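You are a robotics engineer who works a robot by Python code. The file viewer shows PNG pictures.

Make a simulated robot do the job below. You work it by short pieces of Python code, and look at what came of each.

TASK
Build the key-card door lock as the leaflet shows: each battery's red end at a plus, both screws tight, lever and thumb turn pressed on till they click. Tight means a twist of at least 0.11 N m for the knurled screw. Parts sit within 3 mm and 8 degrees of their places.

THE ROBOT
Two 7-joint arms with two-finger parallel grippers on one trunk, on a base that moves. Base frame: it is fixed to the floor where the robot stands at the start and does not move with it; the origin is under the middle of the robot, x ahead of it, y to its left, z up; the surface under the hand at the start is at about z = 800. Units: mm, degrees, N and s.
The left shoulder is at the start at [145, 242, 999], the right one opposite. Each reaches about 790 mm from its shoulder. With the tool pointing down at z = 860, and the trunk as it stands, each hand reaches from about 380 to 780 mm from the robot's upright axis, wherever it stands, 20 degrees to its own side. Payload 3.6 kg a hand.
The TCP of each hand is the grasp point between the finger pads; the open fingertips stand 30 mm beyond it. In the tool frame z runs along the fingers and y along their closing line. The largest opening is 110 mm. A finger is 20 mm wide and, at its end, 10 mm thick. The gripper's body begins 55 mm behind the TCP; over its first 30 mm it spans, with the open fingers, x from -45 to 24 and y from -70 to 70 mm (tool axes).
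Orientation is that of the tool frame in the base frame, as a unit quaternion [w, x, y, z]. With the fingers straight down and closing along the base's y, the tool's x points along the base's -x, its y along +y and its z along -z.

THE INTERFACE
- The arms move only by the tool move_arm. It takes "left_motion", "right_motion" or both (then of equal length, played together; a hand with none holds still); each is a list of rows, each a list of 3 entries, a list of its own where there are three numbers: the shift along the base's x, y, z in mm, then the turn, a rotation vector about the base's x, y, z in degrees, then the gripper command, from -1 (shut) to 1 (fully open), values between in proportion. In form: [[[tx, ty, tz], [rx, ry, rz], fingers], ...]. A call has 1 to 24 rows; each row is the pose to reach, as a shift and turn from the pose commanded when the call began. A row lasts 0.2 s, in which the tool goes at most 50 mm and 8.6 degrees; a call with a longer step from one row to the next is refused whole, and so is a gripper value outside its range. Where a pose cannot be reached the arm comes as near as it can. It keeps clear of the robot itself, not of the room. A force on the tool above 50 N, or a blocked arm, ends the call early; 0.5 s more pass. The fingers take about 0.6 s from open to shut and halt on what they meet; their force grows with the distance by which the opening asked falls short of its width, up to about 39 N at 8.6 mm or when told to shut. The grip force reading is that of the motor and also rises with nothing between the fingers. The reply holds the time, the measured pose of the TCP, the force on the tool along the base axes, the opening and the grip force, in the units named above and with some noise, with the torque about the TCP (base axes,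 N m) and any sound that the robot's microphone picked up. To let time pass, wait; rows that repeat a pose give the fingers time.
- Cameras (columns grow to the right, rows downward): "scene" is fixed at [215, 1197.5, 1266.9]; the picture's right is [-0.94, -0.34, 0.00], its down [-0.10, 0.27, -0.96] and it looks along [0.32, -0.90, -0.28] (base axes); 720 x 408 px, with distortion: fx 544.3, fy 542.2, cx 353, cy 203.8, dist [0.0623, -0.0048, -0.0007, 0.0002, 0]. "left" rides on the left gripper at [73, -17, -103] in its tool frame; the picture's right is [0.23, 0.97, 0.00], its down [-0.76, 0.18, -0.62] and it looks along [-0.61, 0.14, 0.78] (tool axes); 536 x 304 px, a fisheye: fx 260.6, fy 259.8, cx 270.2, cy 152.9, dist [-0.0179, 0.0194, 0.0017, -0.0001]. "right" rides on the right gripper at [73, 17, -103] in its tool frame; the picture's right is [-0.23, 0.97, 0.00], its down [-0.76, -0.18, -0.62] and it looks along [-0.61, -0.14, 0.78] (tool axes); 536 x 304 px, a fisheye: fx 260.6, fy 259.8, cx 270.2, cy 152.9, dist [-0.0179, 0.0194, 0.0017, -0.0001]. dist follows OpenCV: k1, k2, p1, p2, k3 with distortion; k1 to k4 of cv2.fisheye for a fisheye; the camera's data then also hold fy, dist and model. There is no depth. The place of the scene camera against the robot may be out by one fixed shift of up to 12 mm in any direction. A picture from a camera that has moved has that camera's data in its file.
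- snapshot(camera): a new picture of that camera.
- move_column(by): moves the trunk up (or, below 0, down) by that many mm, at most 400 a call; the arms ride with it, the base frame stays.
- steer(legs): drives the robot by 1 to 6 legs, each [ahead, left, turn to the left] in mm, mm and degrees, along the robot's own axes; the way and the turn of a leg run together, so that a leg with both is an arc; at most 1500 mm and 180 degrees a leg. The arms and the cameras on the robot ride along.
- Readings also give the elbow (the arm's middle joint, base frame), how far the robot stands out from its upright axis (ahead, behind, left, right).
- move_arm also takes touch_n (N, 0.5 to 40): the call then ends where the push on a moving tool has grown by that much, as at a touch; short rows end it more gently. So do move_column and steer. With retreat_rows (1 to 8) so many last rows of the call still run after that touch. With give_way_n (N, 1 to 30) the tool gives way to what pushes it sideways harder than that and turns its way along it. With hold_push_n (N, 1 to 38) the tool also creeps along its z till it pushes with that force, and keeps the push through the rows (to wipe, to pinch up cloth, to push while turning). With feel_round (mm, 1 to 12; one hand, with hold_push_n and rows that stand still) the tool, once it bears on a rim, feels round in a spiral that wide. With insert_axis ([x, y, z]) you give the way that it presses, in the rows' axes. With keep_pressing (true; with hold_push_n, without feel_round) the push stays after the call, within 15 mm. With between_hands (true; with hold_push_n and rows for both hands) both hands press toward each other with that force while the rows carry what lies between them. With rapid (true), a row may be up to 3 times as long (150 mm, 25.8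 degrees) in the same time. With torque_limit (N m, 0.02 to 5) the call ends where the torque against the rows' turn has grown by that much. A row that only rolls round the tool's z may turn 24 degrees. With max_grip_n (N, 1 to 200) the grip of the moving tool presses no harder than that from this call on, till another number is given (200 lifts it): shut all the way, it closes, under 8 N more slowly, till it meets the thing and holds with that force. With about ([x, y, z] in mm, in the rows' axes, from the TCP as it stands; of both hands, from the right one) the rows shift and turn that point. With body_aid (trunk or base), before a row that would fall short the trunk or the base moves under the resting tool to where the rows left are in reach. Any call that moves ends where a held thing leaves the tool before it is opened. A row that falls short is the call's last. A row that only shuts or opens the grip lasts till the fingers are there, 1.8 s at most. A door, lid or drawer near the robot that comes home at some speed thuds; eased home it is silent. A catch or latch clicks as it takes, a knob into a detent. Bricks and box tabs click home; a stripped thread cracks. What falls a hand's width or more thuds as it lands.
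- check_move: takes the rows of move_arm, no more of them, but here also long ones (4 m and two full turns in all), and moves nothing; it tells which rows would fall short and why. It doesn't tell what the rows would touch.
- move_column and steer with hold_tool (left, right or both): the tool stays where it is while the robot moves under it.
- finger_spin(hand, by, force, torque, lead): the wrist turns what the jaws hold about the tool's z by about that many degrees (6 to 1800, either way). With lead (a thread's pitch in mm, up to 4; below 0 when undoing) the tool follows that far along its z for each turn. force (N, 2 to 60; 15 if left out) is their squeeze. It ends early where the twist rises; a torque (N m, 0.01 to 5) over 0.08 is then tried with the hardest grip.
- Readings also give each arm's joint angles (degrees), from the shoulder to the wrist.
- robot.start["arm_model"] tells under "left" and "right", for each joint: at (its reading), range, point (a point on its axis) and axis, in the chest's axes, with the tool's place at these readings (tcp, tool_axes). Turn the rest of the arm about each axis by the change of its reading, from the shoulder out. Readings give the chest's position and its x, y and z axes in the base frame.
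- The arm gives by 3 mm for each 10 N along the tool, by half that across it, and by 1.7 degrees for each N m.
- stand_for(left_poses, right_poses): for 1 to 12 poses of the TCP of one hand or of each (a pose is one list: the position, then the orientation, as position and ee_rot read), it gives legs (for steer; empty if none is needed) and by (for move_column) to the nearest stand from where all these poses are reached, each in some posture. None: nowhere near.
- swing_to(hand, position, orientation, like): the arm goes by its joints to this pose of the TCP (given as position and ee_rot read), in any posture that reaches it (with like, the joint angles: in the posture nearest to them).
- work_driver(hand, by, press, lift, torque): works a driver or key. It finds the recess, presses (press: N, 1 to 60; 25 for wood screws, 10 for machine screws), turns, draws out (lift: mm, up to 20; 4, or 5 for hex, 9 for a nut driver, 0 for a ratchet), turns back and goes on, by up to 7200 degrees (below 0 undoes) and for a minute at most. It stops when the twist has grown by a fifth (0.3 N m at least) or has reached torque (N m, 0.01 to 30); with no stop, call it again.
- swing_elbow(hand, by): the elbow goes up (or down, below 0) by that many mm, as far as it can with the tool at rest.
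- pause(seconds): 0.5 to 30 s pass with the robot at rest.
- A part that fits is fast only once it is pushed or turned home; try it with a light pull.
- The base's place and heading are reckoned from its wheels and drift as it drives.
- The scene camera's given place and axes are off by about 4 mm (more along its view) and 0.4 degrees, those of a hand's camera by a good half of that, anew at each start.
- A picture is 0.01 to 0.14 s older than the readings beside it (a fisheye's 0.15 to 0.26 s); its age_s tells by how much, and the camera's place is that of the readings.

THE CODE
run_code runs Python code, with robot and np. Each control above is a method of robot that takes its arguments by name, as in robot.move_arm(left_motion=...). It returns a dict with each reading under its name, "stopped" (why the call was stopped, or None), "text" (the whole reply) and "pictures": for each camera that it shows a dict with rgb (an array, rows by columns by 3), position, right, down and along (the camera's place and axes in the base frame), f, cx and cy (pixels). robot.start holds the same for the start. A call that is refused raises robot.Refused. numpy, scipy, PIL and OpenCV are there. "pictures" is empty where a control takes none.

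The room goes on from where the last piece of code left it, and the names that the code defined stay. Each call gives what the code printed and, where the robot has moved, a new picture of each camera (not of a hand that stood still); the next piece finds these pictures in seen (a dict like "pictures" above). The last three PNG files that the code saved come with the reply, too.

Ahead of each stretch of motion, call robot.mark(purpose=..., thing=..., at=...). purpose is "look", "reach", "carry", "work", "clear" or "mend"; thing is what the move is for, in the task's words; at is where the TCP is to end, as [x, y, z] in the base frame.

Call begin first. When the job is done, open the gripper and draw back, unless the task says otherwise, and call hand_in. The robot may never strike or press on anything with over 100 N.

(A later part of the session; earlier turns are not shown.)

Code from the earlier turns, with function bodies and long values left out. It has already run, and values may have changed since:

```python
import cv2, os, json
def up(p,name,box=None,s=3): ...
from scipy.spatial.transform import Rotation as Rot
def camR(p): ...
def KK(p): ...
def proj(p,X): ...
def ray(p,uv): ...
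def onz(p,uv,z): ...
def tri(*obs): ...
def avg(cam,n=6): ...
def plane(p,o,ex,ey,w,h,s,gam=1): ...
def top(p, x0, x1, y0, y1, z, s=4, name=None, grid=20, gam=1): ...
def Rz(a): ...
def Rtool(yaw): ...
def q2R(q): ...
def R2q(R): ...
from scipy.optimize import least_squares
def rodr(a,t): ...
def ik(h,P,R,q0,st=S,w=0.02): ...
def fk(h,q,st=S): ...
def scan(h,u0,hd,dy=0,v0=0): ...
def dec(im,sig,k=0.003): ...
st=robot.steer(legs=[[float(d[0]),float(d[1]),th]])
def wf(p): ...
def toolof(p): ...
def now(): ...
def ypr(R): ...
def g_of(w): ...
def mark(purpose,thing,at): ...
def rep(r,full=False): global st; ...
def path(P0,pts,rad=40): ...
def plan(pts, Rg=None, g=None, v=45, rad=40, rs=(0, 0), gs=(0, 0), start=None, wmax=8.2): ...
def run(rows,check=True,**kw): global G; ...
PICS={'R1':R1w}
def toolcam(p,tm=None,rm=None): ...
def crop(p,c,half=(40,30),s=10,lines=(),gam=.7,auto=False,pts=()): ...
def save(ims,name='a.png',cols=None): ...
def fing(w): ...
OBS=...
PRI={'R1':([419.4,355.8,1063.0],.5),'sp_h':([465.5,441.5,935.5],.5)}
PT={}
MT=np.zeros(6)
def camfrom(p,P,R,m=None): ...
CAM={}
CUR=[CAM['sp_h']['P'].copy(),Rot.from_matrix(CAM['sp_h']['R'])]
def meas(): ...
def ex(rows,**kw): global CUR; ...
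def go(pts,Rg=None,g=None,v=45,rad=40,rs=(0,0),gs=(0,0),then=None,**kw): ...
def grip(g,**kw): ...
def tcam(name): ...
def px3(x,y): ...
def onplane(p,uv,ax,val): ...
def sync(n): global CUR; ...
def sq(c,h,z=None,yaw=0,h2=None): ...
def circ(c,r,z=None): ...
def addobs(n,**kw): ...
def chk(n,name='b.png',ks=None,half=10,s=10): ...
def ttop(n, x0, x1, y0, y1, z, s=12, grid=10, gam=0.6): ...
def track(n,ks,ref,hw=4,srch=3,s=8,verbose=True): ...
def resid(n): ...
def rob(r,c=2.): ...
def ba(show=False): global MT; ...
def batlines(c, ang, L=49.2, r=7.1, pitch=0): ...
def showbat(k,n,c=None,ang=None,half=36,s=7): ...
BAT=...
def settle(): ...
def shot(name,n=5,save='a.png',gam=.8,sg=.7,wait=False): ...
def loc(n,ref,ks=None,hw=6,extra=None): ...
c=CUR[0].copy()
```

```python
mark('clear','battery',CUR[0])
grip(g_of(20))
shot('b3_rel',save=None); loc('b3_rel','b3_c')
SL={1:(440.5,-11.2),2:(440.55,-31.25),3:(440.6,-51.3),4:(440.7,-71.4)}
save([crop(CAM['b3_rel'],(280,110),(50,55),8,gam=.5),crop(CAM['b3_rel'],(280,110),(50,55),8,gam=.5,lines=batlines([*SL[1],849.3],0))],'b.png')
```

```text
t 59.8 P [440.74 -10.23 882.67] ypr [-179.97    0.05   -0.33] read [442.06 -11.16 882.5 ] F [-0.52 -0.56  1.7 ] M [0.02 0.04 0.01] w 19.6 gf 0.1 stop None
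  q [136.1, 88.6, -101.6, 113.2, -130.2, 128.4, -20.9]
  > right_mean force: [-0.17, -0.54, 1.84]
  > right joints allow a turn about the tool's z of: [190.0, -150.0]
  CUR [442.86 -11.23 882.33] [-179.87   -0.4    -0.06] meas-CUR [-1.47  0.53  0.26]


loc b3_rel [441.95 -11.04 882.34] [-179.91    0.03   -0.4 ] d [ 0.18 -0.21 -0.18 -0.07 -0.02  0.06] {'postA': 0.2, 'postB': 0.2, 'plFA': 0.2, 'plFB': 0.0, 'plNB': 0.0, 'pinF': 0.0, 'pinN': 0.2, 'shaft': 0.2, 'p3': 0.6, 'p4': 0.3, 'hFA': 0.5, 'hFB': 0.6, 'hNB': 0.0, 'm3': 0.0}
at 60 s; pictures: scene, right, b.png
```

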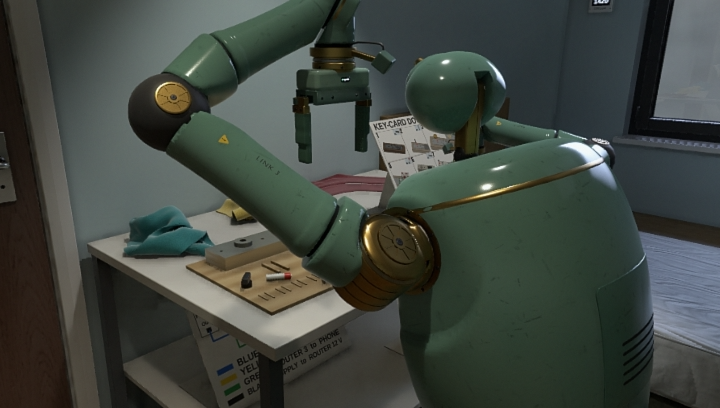

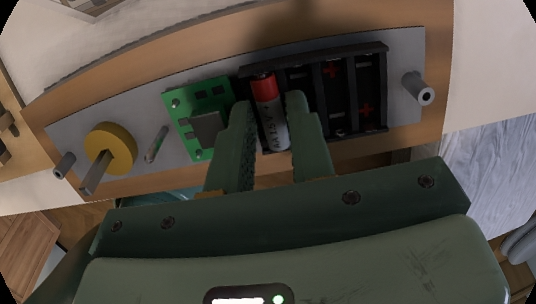

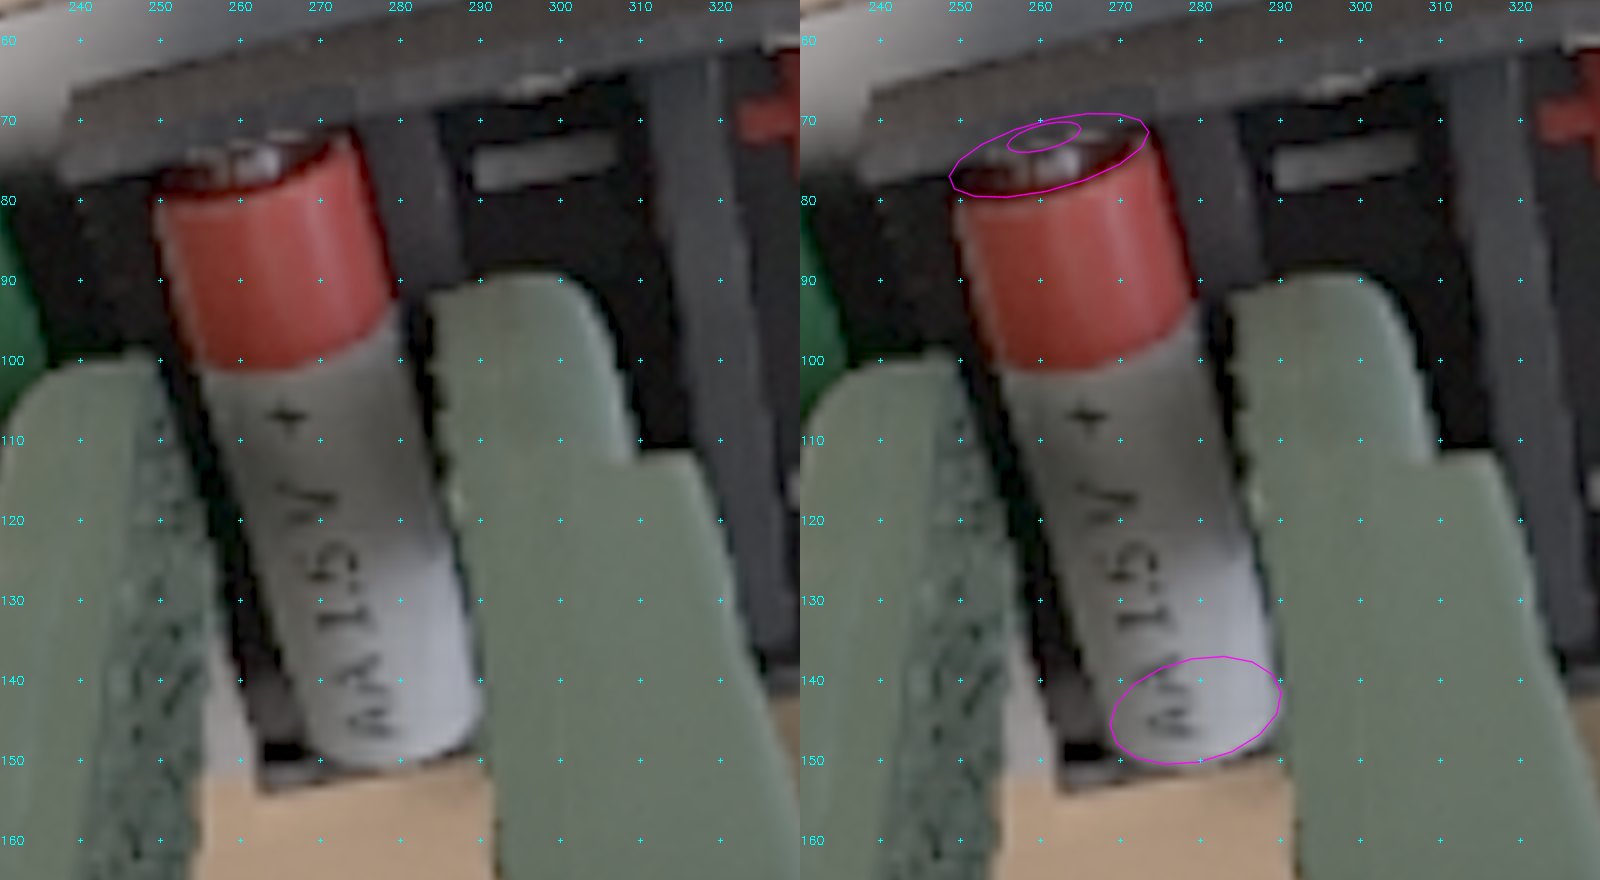

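```python
c=CUR[0].copy(); b,a=BAT['B4']
mark('reach','battery',[b[0],b[1],840])
go([[c[0],c[1],945],[b[0],b[1],938],[b[0],b[1],860]],a,g_of(27),rad=[25,50],rs=(30,15),gs=(60,20))
shot('b4_h',wait=True); save([showbat('B4','b4_h',s=10)],'b.png')
```

```text
t 62.8 P [585.58 341.91 859.68] ypr [-121.79    0.18    0.2 ] read [587.04 342.26 859.7 ] F [-0.28 -0.35 -0.3 ] M [ 0.01 -0.02 -0.01] w 25.8 gf 0.0 stop None
  q [118.6, 26.1, -91.9, 89.1, -119.0, 111.5, -31.4]
  > right joints allow a turn about the tool's z of: [230.0, -140.0]
  CUR [587.5 341.5 860. ] [-122.    0.   -0.] meas-CUR [-1.19  0.58 -0.31]
t 63.3 P [585.7  341.71 859.82] ypr [-121.87    0.16    0.25] read [587.03 342.04 859.9 ] F [ 0.3  -0.19  0.  ] M [-0.02  0.04  0.04] w 25.8 gf 0.1 stop None
  q [118.5, 26.1, -91.8, 89.1, -119.0, 111.5, -31.4]
  > right_mean force: [-0.36, -0.14, 0.21]
at 63 s; pictures: scene, right, a.png, b.png
```

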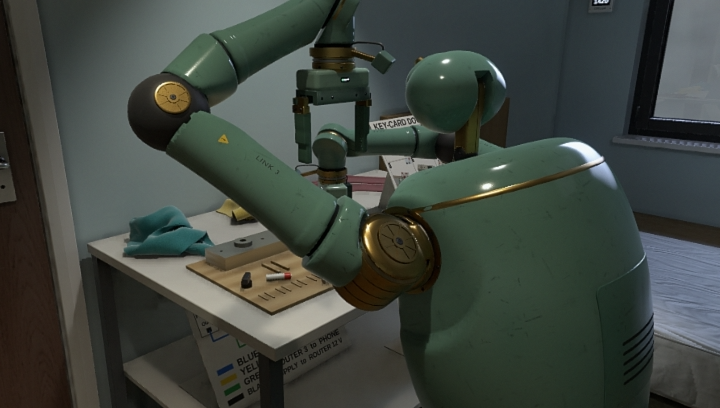

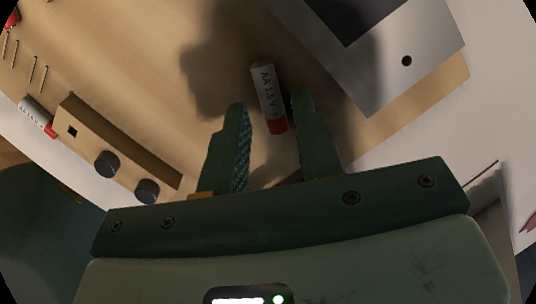

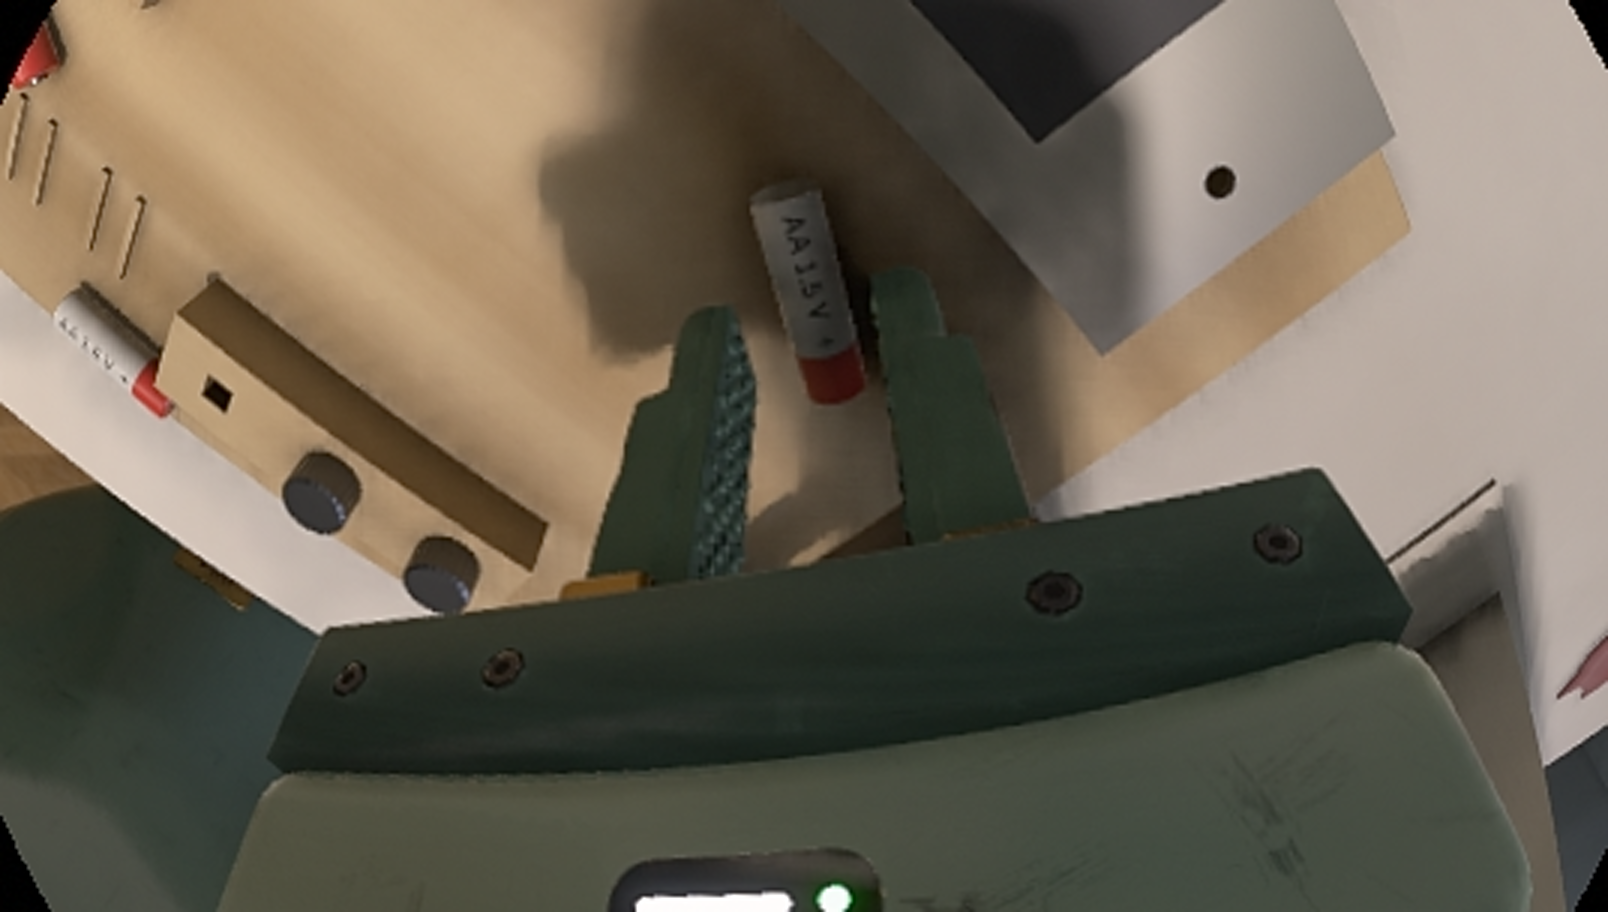

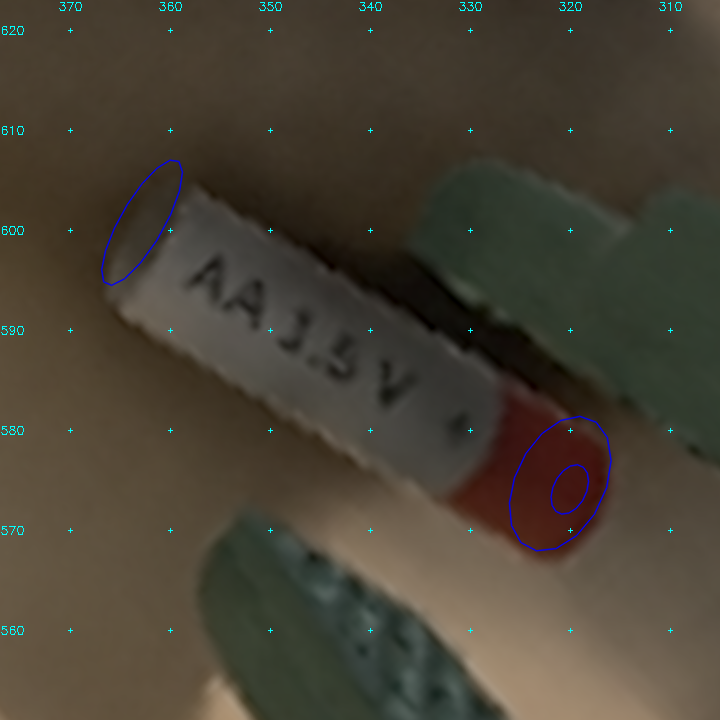

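```python
addobs('b4_h',cvB=(1220,182),rd1=(1037,145),rackh=(217,393),cvNB=(1103,356),cvFB=(1395,133))
go([[586.7,341.3,852],[586.7,341.3,840.2]],-122,None,v=10,rad=6,then=-1)
shot('b4_g',save=None); loc('b4_g','b4_h',['cvB','rd1','rackh']); zb=CUR[0][2]-812
assert 12<st['right_grip_width']<14.6
RT=Rot.from_euler('x',12,degrees=True)*Rtool(-179.8)
c=CUR[0].copy(); bt=np.array([0,0,zb]); h=np.array([*SL[2],870])-RT.apply(bt)
mark('carry','battery',h-[0,0,13])
go([[c[0],c[1],950],[h[0],h[1],948],h+[0,0,7]],RT,rad=[60,35],rs=(50,20))
go([h],RT,v=5)
shot('b4_c',wait=True); loc('b4_c','b3_c',['postA','postB','plFA','plFB','plNB','pinF','pinN','shaft','p3','p4','hFB','hNB'])
save([crop(tcam('b4_c'),(268,118),(25,52),10,lines=batlines(bt,180))],'b.png')
```

```text
t 65.0 P [586.64 341.69 840.44] ypr [-121.93    0.15    0.33] read [586.69 342.32 840.2 ] F [0.27 0.12 0.5 ] M [ 0.04 -0.01 -0.01] w 12.7 gf 39.3 stop None
  q [116.3, 26.4, -92.3, 89.6, -119.9, 109.4, -30.1]
  > right joints allow a turn about the tool's z of: [220.0, -140.0]
  CUR [586.7 341.3 840.2] [-122.    0.   -0.] meas-CUR [-0.04  0.71  0.12]


loc b4_g [587.43 341.11 839.63] [-121.94    0.13    0.31] d [ 0.76 -0.72 -0.66 -0.02 -0.02 -0.  ] {'cvB': 0.1, 'rd1': 0.1, 'rackh': 0.1}
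t 68.2 P [440.41 -30.28 907.3 ] ypr [-179.69    0.01   11.98] read [441.96 -31.35 905.9 ] F [0.75 0.77 0.1 ] M [-0.   -0.04 -0.01] w 12.7 gf 38.7 stop None
  q [132.5, 90.2, -94.4, 102.7, -121.7, 130.8, -31.6]
  > right joints allow a turn about the tool's z of: [200.0, -140.0]
  CUR [440.55 -37.   904.03] [-179.8    0.    12. ] meas-CUR [0.63 6.18 2.57]
t 69.1 P [441.03 -34.68 898.17] ypr [-179.63    0.1    11.95] read [442.48 -34.73 898.4 ] F [0.23 0.21 0.4 ] M [-0.01 -0.02 -0.02] w 12.7 gf 38.9 stop None
  q [131.5, 90.7, -94.9, 102.4, -121.0, 128.8, -31.4]
  > right joints allow a turn about the tool's z of: [200.0, -140.0]
  CUR [440.55 -37.   897.03] [-179.8    0.    12. ] meas-CUR [1.21 2.29 1.26]
t 69.6 P [441.12 -34.67 898.16] ypr [-179.63    0.1    11.93] read [442.57 -34.69 898.4 ] F [-1.23  0.55  0.7 ] M [-0.01  0.03  0.01] w 12.7 gf 38.7 stop None
  q [131.5, 90.6, -94.9, 102.4, -121.0, 128.8, -31.4]
  > right_mean force: [0.11, -0.38, -0.1]


loc b4_c [441.9  -35.26 898.31] [-179.58    0.11   11.83] d [ 0.38 -0.    0.34 -0.11  0.    0.05] {'postA': 0.3, 'postB': 0.4, 'plFA': 0.2, 'plFB': 0.1, 'plNB': 0.6, 'pinN': 0.7, 'p3': 0.7, 'p4': 0.1, 'hFB': 1.9, 'hNB': 0.7}
at 70 s; pictures: scene, right, a.png, b.png
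```

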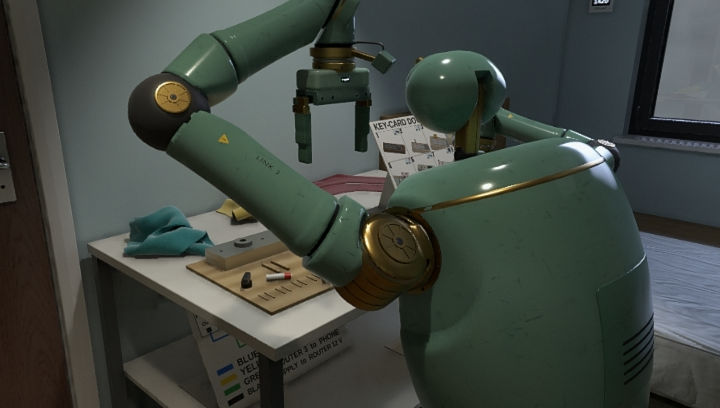

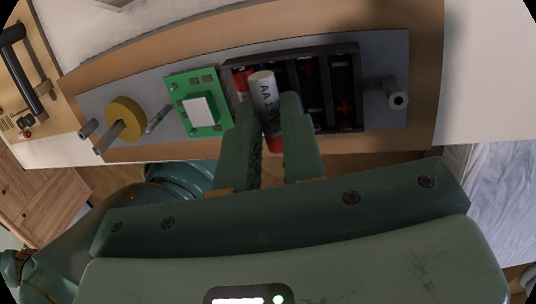

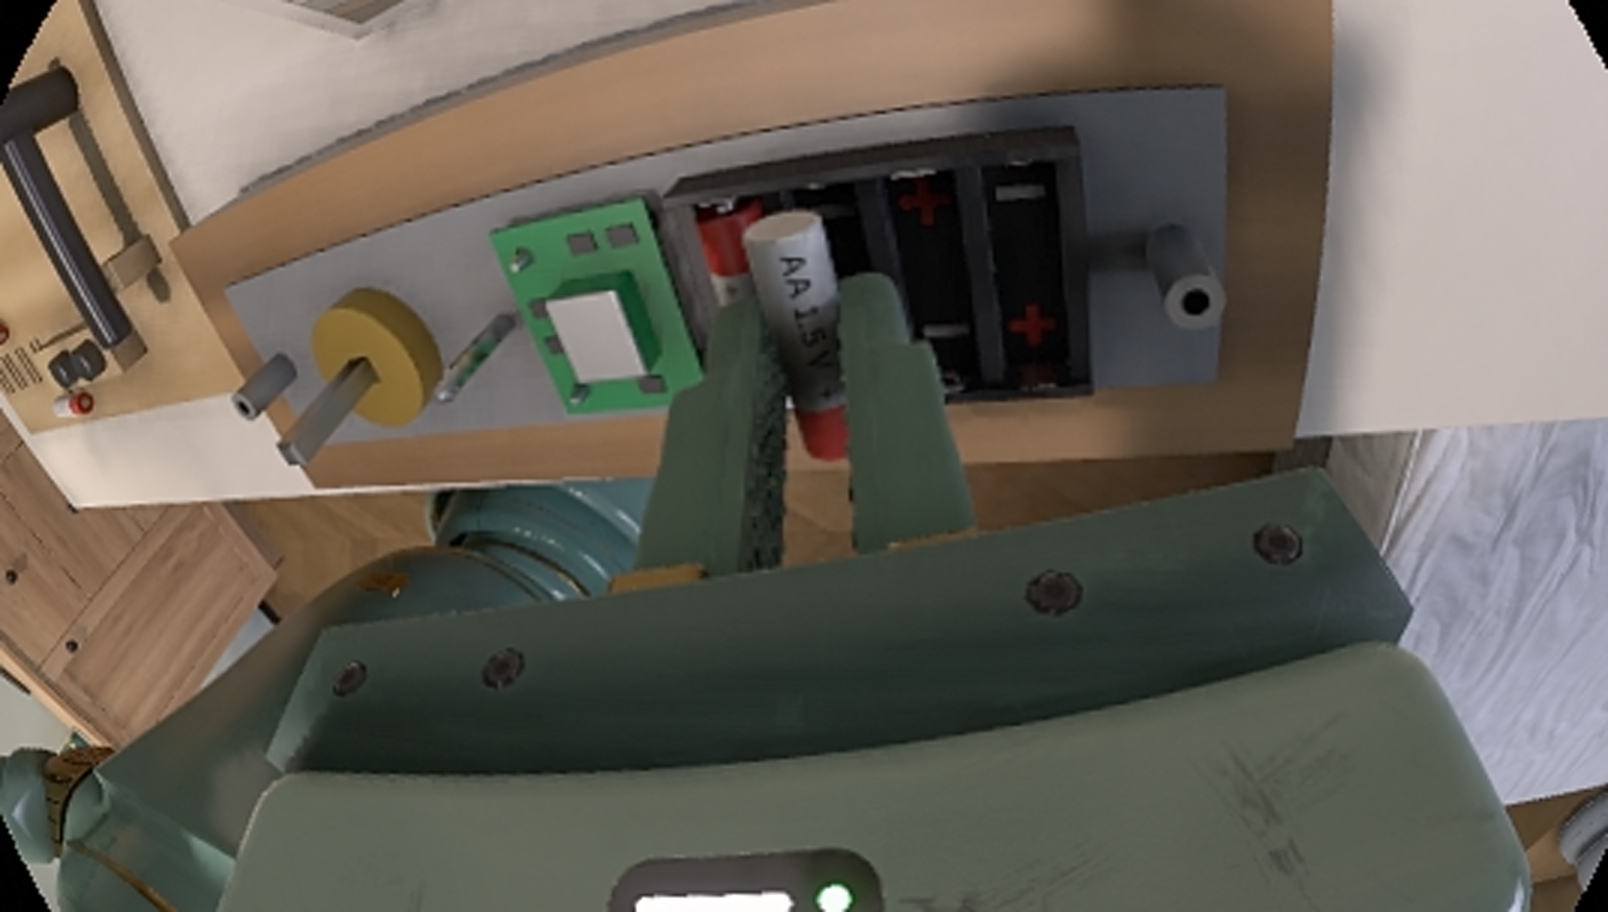

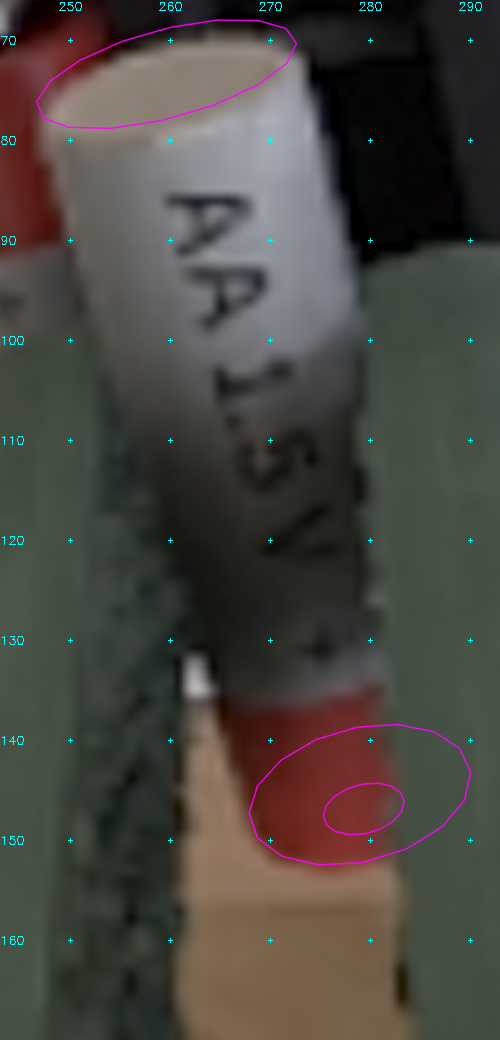

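```python
LK=['postA','postB','plFA','plFB','plNB','pinF','pinN','shaft','p3','p4','hFB','hNB']
bt=np.array([-.7,0,zb])
def held(): return CUR[0]+CUR[1].apply(bt)
print(held())
e=np.array([*SL[2],861.5])-held(); e+=np.array([1.35,1.74,1.28])*.5
go([CUR[0]+e*[1,1,.4],CUR[0]+e],None,v=4,rad=2)
shot('b4_p',wait=True,save=None); loc('b4_p','b3_c',LK); print(held())
```

```text
[441.15 -29.6  871.26]
t 70.6 P [439.28 -36.19 889.93] ypr [-179.66    0.09   11.89] read [440.72 -35.95 889.3 ] F [ 0.27  0.12 -0.9 ] M [0.01 0.02 0.  ] w 12.7 gf 38.9 stop None
  q [130.6, 91.5, -95.4, 103.0, -120.2, 126.7, -30.7]
  > right joints allow a turn about the tool's z of: [200.0, -140.0]
  CUR [441.98 -36.04 889.19] [-179.58    0.11   11.83] meas-CUR [-1.97 -0.03  0.43]
t 71.1 P [439.47 -36.18 890.01] ypr [-179.64    0.09   11.86] read [440.82 -35.91 889.4 ] F [-0.09 -0.04 -0.4 ] M [-0.01 -0.02  0.04] w 12.7 gf 38.9 stop None
  q [130.6, 91.5, -95.4, 103.0, -120.2, 126.8, -30.8]
  > right_mean force: [0.0, 0.07, -0.34]


loc b4_p [439.88 -36.95 889.46] [-179.56    0.14   11.79] d [-0.72 -0.91 -0.11 -0.07  0.03  0.1 ] {'postA': 0.3, 'postB': 0.2, 'plFA': 0.1, 'plFB': 0.2, 'plNB': 0.3, 'p3': 0.8, 'p4': 0.2, 'hFB': 1.4, 'hNB': 0.7}
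[439.11 -31.31 862.41]
at 71 s; pictures: scene, right
```

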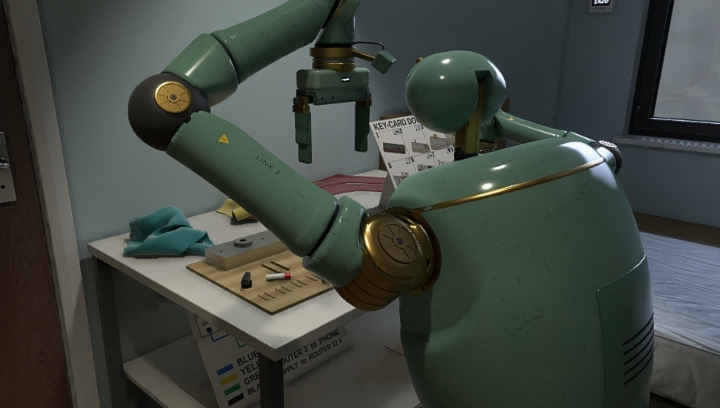

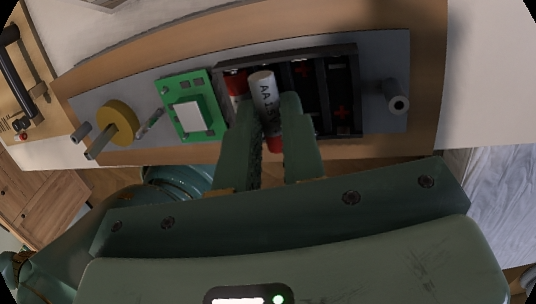

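```python
e=np.array([440.4,SL[2][1],862])-held(); c=CUR[0]+e
go([c,c-[0,0,11]],None,v=2.5,rad=.5,touch_n=4)
shot('b4_in',save=None); loc('b4_in','b4_p' if False else 'b3_c',LK); print(held())
save([crop(PICS['b4_in'],(270,110),(60,55),9,gam=.5)],'b.png')
```

```text
t 72.8 P [442.42 -36.28 885.57] ypr [-179.62    0.09   11.81] read [442.86 -36.31 884.9 ] F [-0.55 -0.24 -0.8 ] M [0.03 0.01 0.  ] w 12.7 gf 38.8 stop stopped in row 6 (right hand): the force on the tool changed by as much as was asked; the commanded pose now lies on the row's line, as far along as the tool got
  q [129.8, 91.2, -95.6, 102.6, -119.6, 125.3, -30.2]
  > right joints allow a turn about the tool's z of: [200.0, -140.0]
  > stopped in row 6 (right hand): the force on the tool changed by as much as was asked; the commanded pose now lies on the row's line, as far along as the tool got
  CUR [442.64 -36.3  885.23] [-179.66    0.1    11.89] meas-CUR [0. 0. 0.]


loc b4_in [442.29 -37.34 884.64] [-179.54    0.11   11.79] d [-0.34 -1.04 -0.59 -0.02  0.01  0.09] {'postA': 0.0, 'postB': 0.4, 'plFA': 0.1, 'plFB': 0.2, 'plNB': 0.5, 'p4': 0.2, 'hFB': 1.6, 'hNB': 0.6}
[441.54 -31.7  857.59]
at 73 s; pictures: scene, right, b.png
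```

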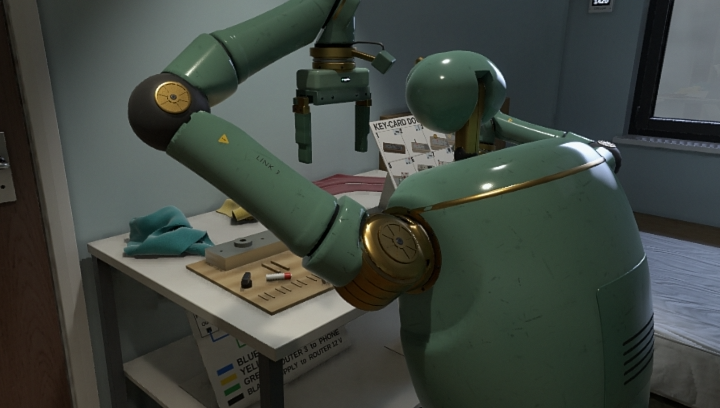

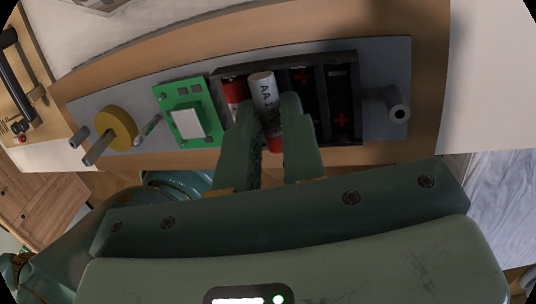

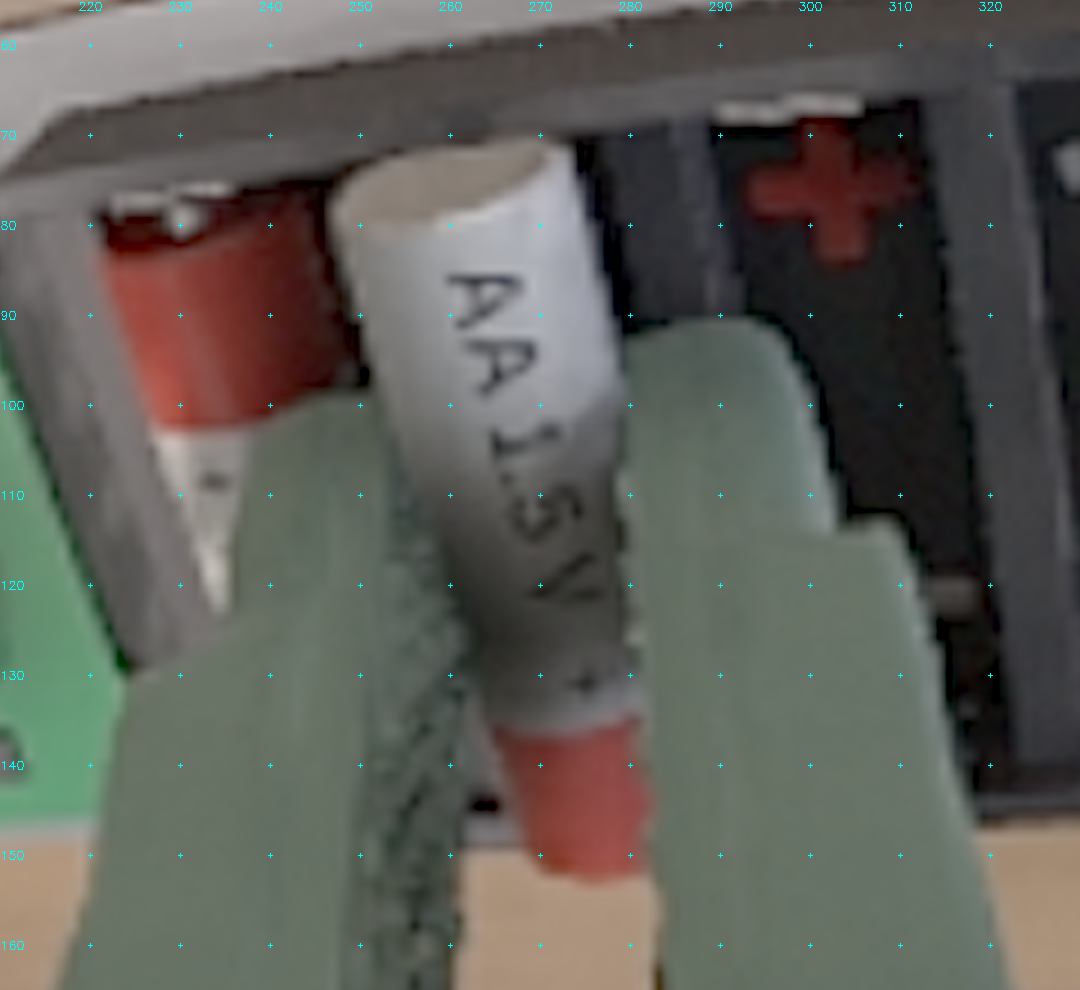

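```python
mark('clear','battery',CUR[0])
grip(g_of(20))
shot('b4_rel',save=None); loc('b4_rel','b3_c',LK)
save([crop(CAM['b4_rel'],(265,110),(50,55),8,gam=.5),crop(CAM['b4_rel'],(265,110),(50,55),8,gam=.5,lines=batlines([*SL[1],849.3],0)+batlines([*SL[2],849.3],180))],'b.png')
```

```text
t 73.5 P [441.79 -37.12 884.55] ypr [-179.55    0.07   11.99] read [441.06 -37.44 884.  ] F [ 1.1 -0.5  1.6] M [ 0.03 -0.01  0.01] w 19.7 gf 0.1 stop None
  q [129.8, 91.4, -95.6, 102.7, -119.5, 125.3, -30.2]
  > right_mean force: [0.32, -0.53, 0.84]
  > right joints allow a turn about the tool's z of: [200.0, -140.0]
  CUR [442.29 -37.34 884.64] [-179.54    0.11   11.79] meas-CUR [-0.87  0.06 -0.37]


loc b4_rel [441.51 -37.41 884.46] [-179.57    0.09   11.89] d [-0.14 -0.12  0.09 -0.1   0.02 -0.02] {'postA': 0.1, 'postB': 0.3, 'plFA': 0.2, 'plFB': 0.2, 'plNB': 0.4, 'p4': 0.1, 'hFB': 1.8, 'hNB': 0.9}
at 74 s; pictures: scene, right, b.png
```

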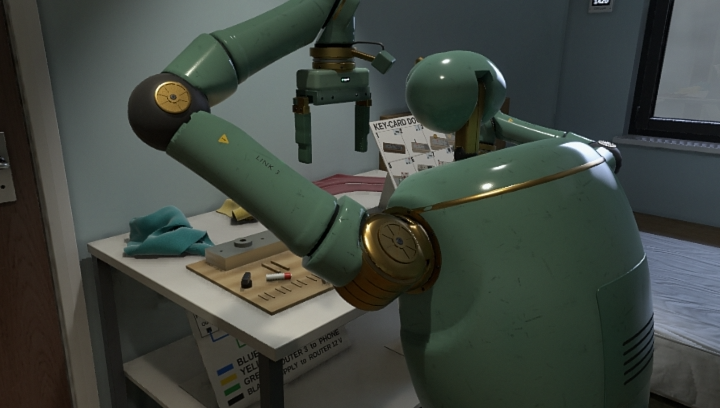

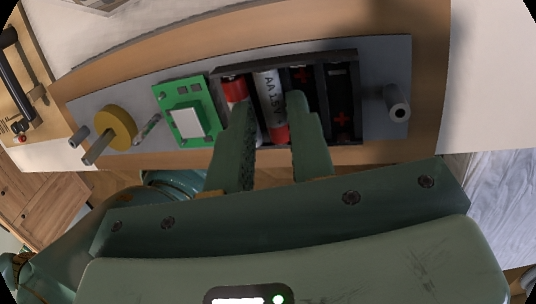

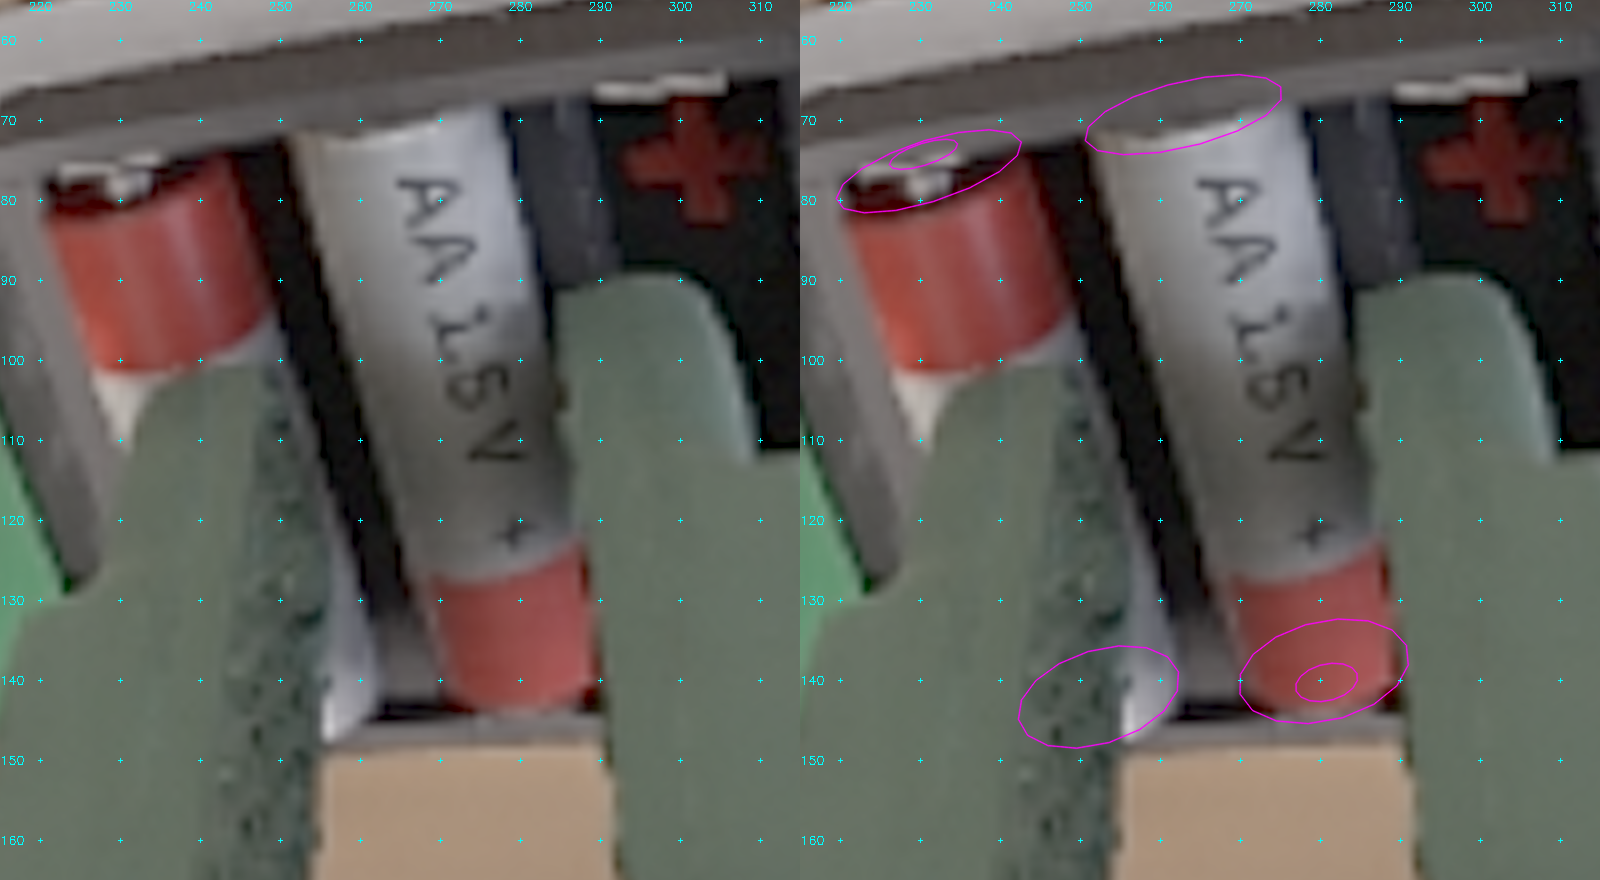

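```python
c=CUR[0].copy(); b,a=BAT['B1']
mark('reach','battery',[b[0],b[1],840])
go([[c[0],c[1],948],[b[0],b[1],938],[b[0],b[1],860]],a-180,g_of(27),rad=[25,45],rs=(30,15),gs=(60,20))
shot('b1_h',wait=True); save([showbat('B1','b1_h',s=10)],'b.png')
```

```text
t 77.2 P [435.18 482.29 859.63] ypr [88.15 -0.09 -0.08] read [436.57 481.82 860.6 ] F [-0.22  0.01  0.9 ] M [-0.04  0.02 -0.01] w 25.3 gf 0.1 stop None
  q [113.5, 7.5, -82.9, 106.4, -125.8, 119.2, 150.8]
  > right joints allow a turn about the tool's z of: [40.0, -330.0]
  CUR [436.3 483.5 860. ] [88.5  0.  -0. ] meas-CUR [-0.42 -1.45  0.12]
t 77.7 P [435.18 482.87 859.37] ypr [88.2  -0.07 -0.04] read [436.55 482.36 860.4 ] F [ 0.48 -0.33  1.1 ] M [-0.01  0.01 -0.01] w 25.3 gf 0.2 stop None
  q [113.5, 7.4, -82.9, 106.3, -125.8, 119.2, 150.7]
  > right_mean force: [0.0, 0.16, 0.03]
at 78 s; pictures: scene, right, a.png, b.png
```

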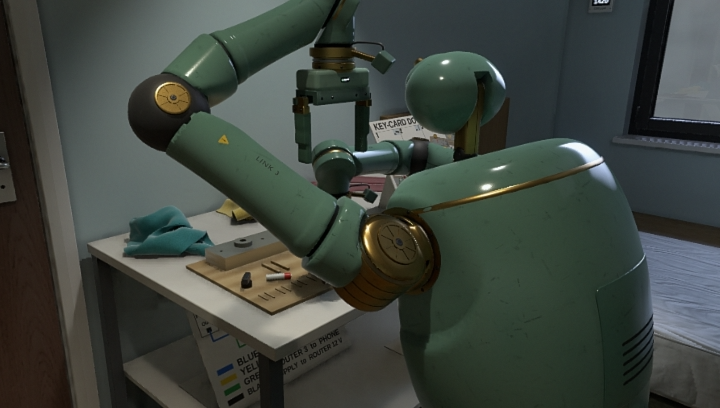

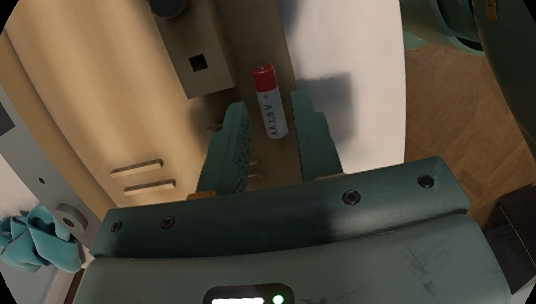

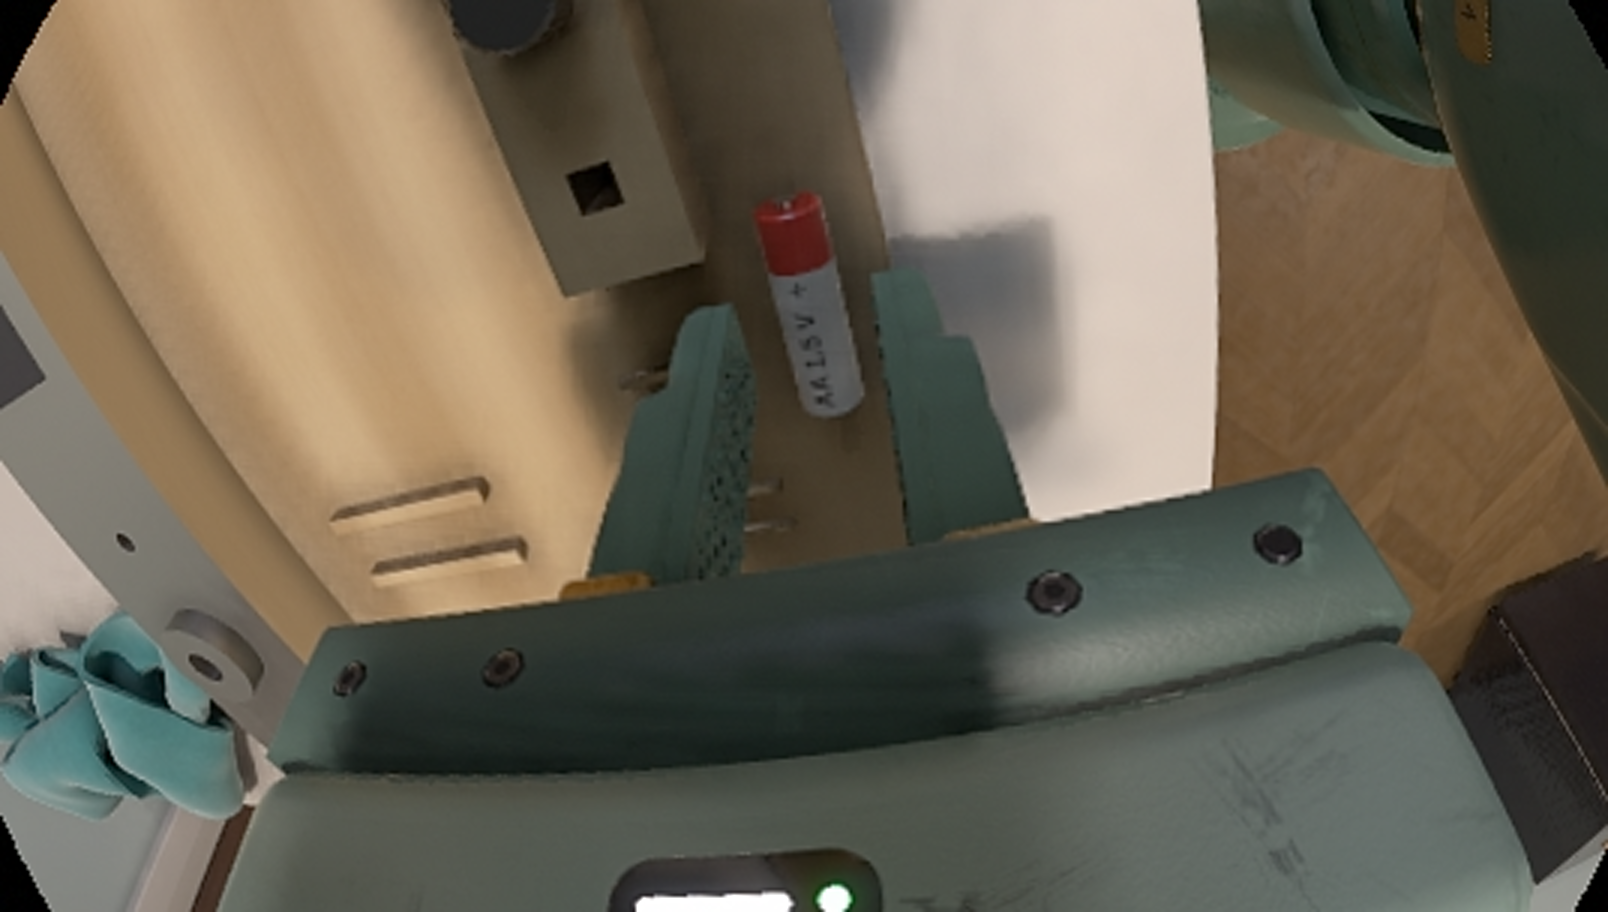

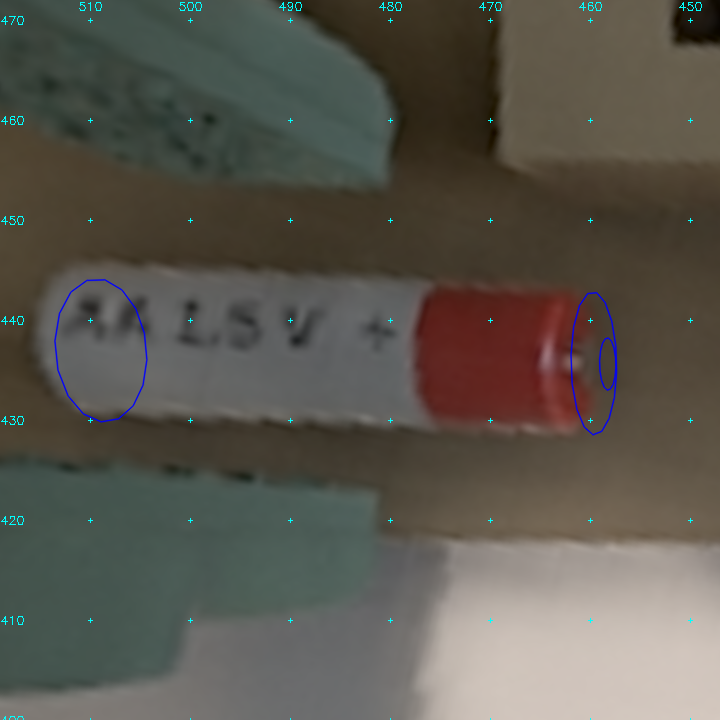

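```python
addobs('b1_h',rackh=(594,189),cvT=(125,543),rd2=(45,380),cvS=(205,668))
go([[436.8,485.3,852],[436.8,485.3,840.5]],-271.7,None,v=10,rad=6,then=-1)
shot('b1_g',save=None); ba(); resid('b1_h'); resid('b4_h'); print(MT,PT['p1'],PT['p4'],PT['hFA']); loc('b1_g','b1_h',['rackh','cvT','rd2']); zb=CUR[0][2]-812
assert 12<st['right_grip_width']<14.6
def slot(i): 
    a=(PT['p1']+PT['p2'])/2;b=(PT['p3']+PT['p4'])/2; p=a+(b-a)*(i-1.5)/2; return (p[0]-.1,p[1])
print([slot(i) for i in (1,2,3,4)])
c=CUR[0].copy(); bt=np.array([0,0,zb]); h=np.array([*slot(3),863])-RT.apply(bt)
mark('carry','battery',h-[0,0,6])
go([[c[0],c[1],950],[h[0],h[1],948],h+[0,0,16]],RT,rad=[60,35],rs=(50,90))
go([h],RT,v=5)
shot('b1_c',wait=True); loc('b1_c','b3_c',LK); print(held())
save([crop(tcam('b1_c'),(268,118),(25,52),10,lines=batlines(bt,0))],'b.png')
```

```text
t 79.2 P [436.14 487.01 840.14] ypr [88.15 -0.09 -0.07] read [436.96 485.61 839.8 ] F [ 0.11 -0.5   0.8 ] M [0.04 0.01 0.02] w 12.8 gf 39.0 stop None
  q [111.3, 7.0, -84.5, 106.0, -127.5, 117.4, 151.6]
  > right joints allow a turn about the tool's z of: [40.0, -330.0]
  CUR [436.8 485.3 840.5] [88.3  0.  -0. ] meas-CUR [-0.25  1.01 -0.53]
b1_h [435.77 482.54 859.65] [88.19 -0.06 -0.04] [('rackh', [0.0, -0.0]), ('cvT', [-0.0, -0.1]), ('rd2', [0.0, -0.0]), ('cvS', [0.0, 0.0])]
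b4_h [586.19 342.29 859.65] [-121.87    0.16    0.25] [('cvB', [0.0, 0.3]), ('rd1', [-0.2, -0.3]), ('rackh', [0.1, 0.0])]
[-0.55 -0.42 -0.24 -0.11 -0.02 -0.07] [456.51 -11.17 842.48] [424.66 -71.48 842.49] [466.46   1.13 853.11]


loc b1_g [436.89 485.82 839.35] [88.18 -0.07 -0.07] d [ 0.28 -0.23 -0.76 -0.    0.01  0.03] {'rackh': 0.0, 'cvT': 0.1}
[(np.float64(440.49616022111485), np.float64(-11.21762632067911)), (np.float64(440.508673140799), np.float64(-31.26255101341272)), (np.float64(440.5211860604831), np.float64(-51.30747570614633)), (np.float64(440.53369898016723), np.float64(-71.35240039887994))]
t 83.1 P [438.35 -56.65 907.12] ypr [-179.88    0.22   12.15] read [439.96 -57.09 905.5 ] F [ 0.06 -0.63 -0.4 ] M [ 0.03 -0.03 -0.02] w 12.8 gf 39.3 stop None
  q [126.8, 90.9, -88.4, 98.0, -124.8, 133.9, -38.7]
  > right joints allow a turn about the tool's z of: [210.0, -130.0]
  CUR [440.52 -56.99 905.75] [-179.8    0.    12. ] meas-CUR [-1.37  0.12  0.56]
t 84.3 P [439.81 -55.88 889.82] ypr [179.95   0.3   12.08] read [440.43 -56.44 889.  ] F [-0.25 -0.66 -1.2 ] M [-0.01 -0.01 -0.01] w 12.8 gf 39.4 stop None
  q [124.9, 91.6, -89.7, 98.9, -121.9, 128.6, -35.7]
  > right joints allow a turn about the tool's z of: [200.0, -130.0]
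  CUR [440.52 -56.99 889.75] [-179.8    0.    12. ] meas-CUR [-0.4   0.83 -0.34]
t 84.8 P [439.83 -55.94 889.98] ypr [179.98   0.28  12.06] read [440.43 -56.44 889.1 ] F [-0.11  0.5  -0.3 ] M [ 0.02 -0.    0.01] w 12.8 gf 38.8 stop None
  q [124.9, 91.6, -89.7, 98.9, -121.9, 128.7, -35.7]
  > right_mean force: [-0.08, 0.06, 0.15]


loc b1_c [440.23 -57.7  889.32] [-179.93    0.33   11.99] d [ 0.   -1.31 -0.28 -0.07  0.03  0.1 ] {'postA': 0.2, 'postB': 0.3, 'plFA': 0.1, 'plFB': 0.3, 'plNB': 0.4, 'hNB': 1.3}
[440.08 -52.02 862.57]
at 85 s; pictures: scene, right, a.png, b.png
```

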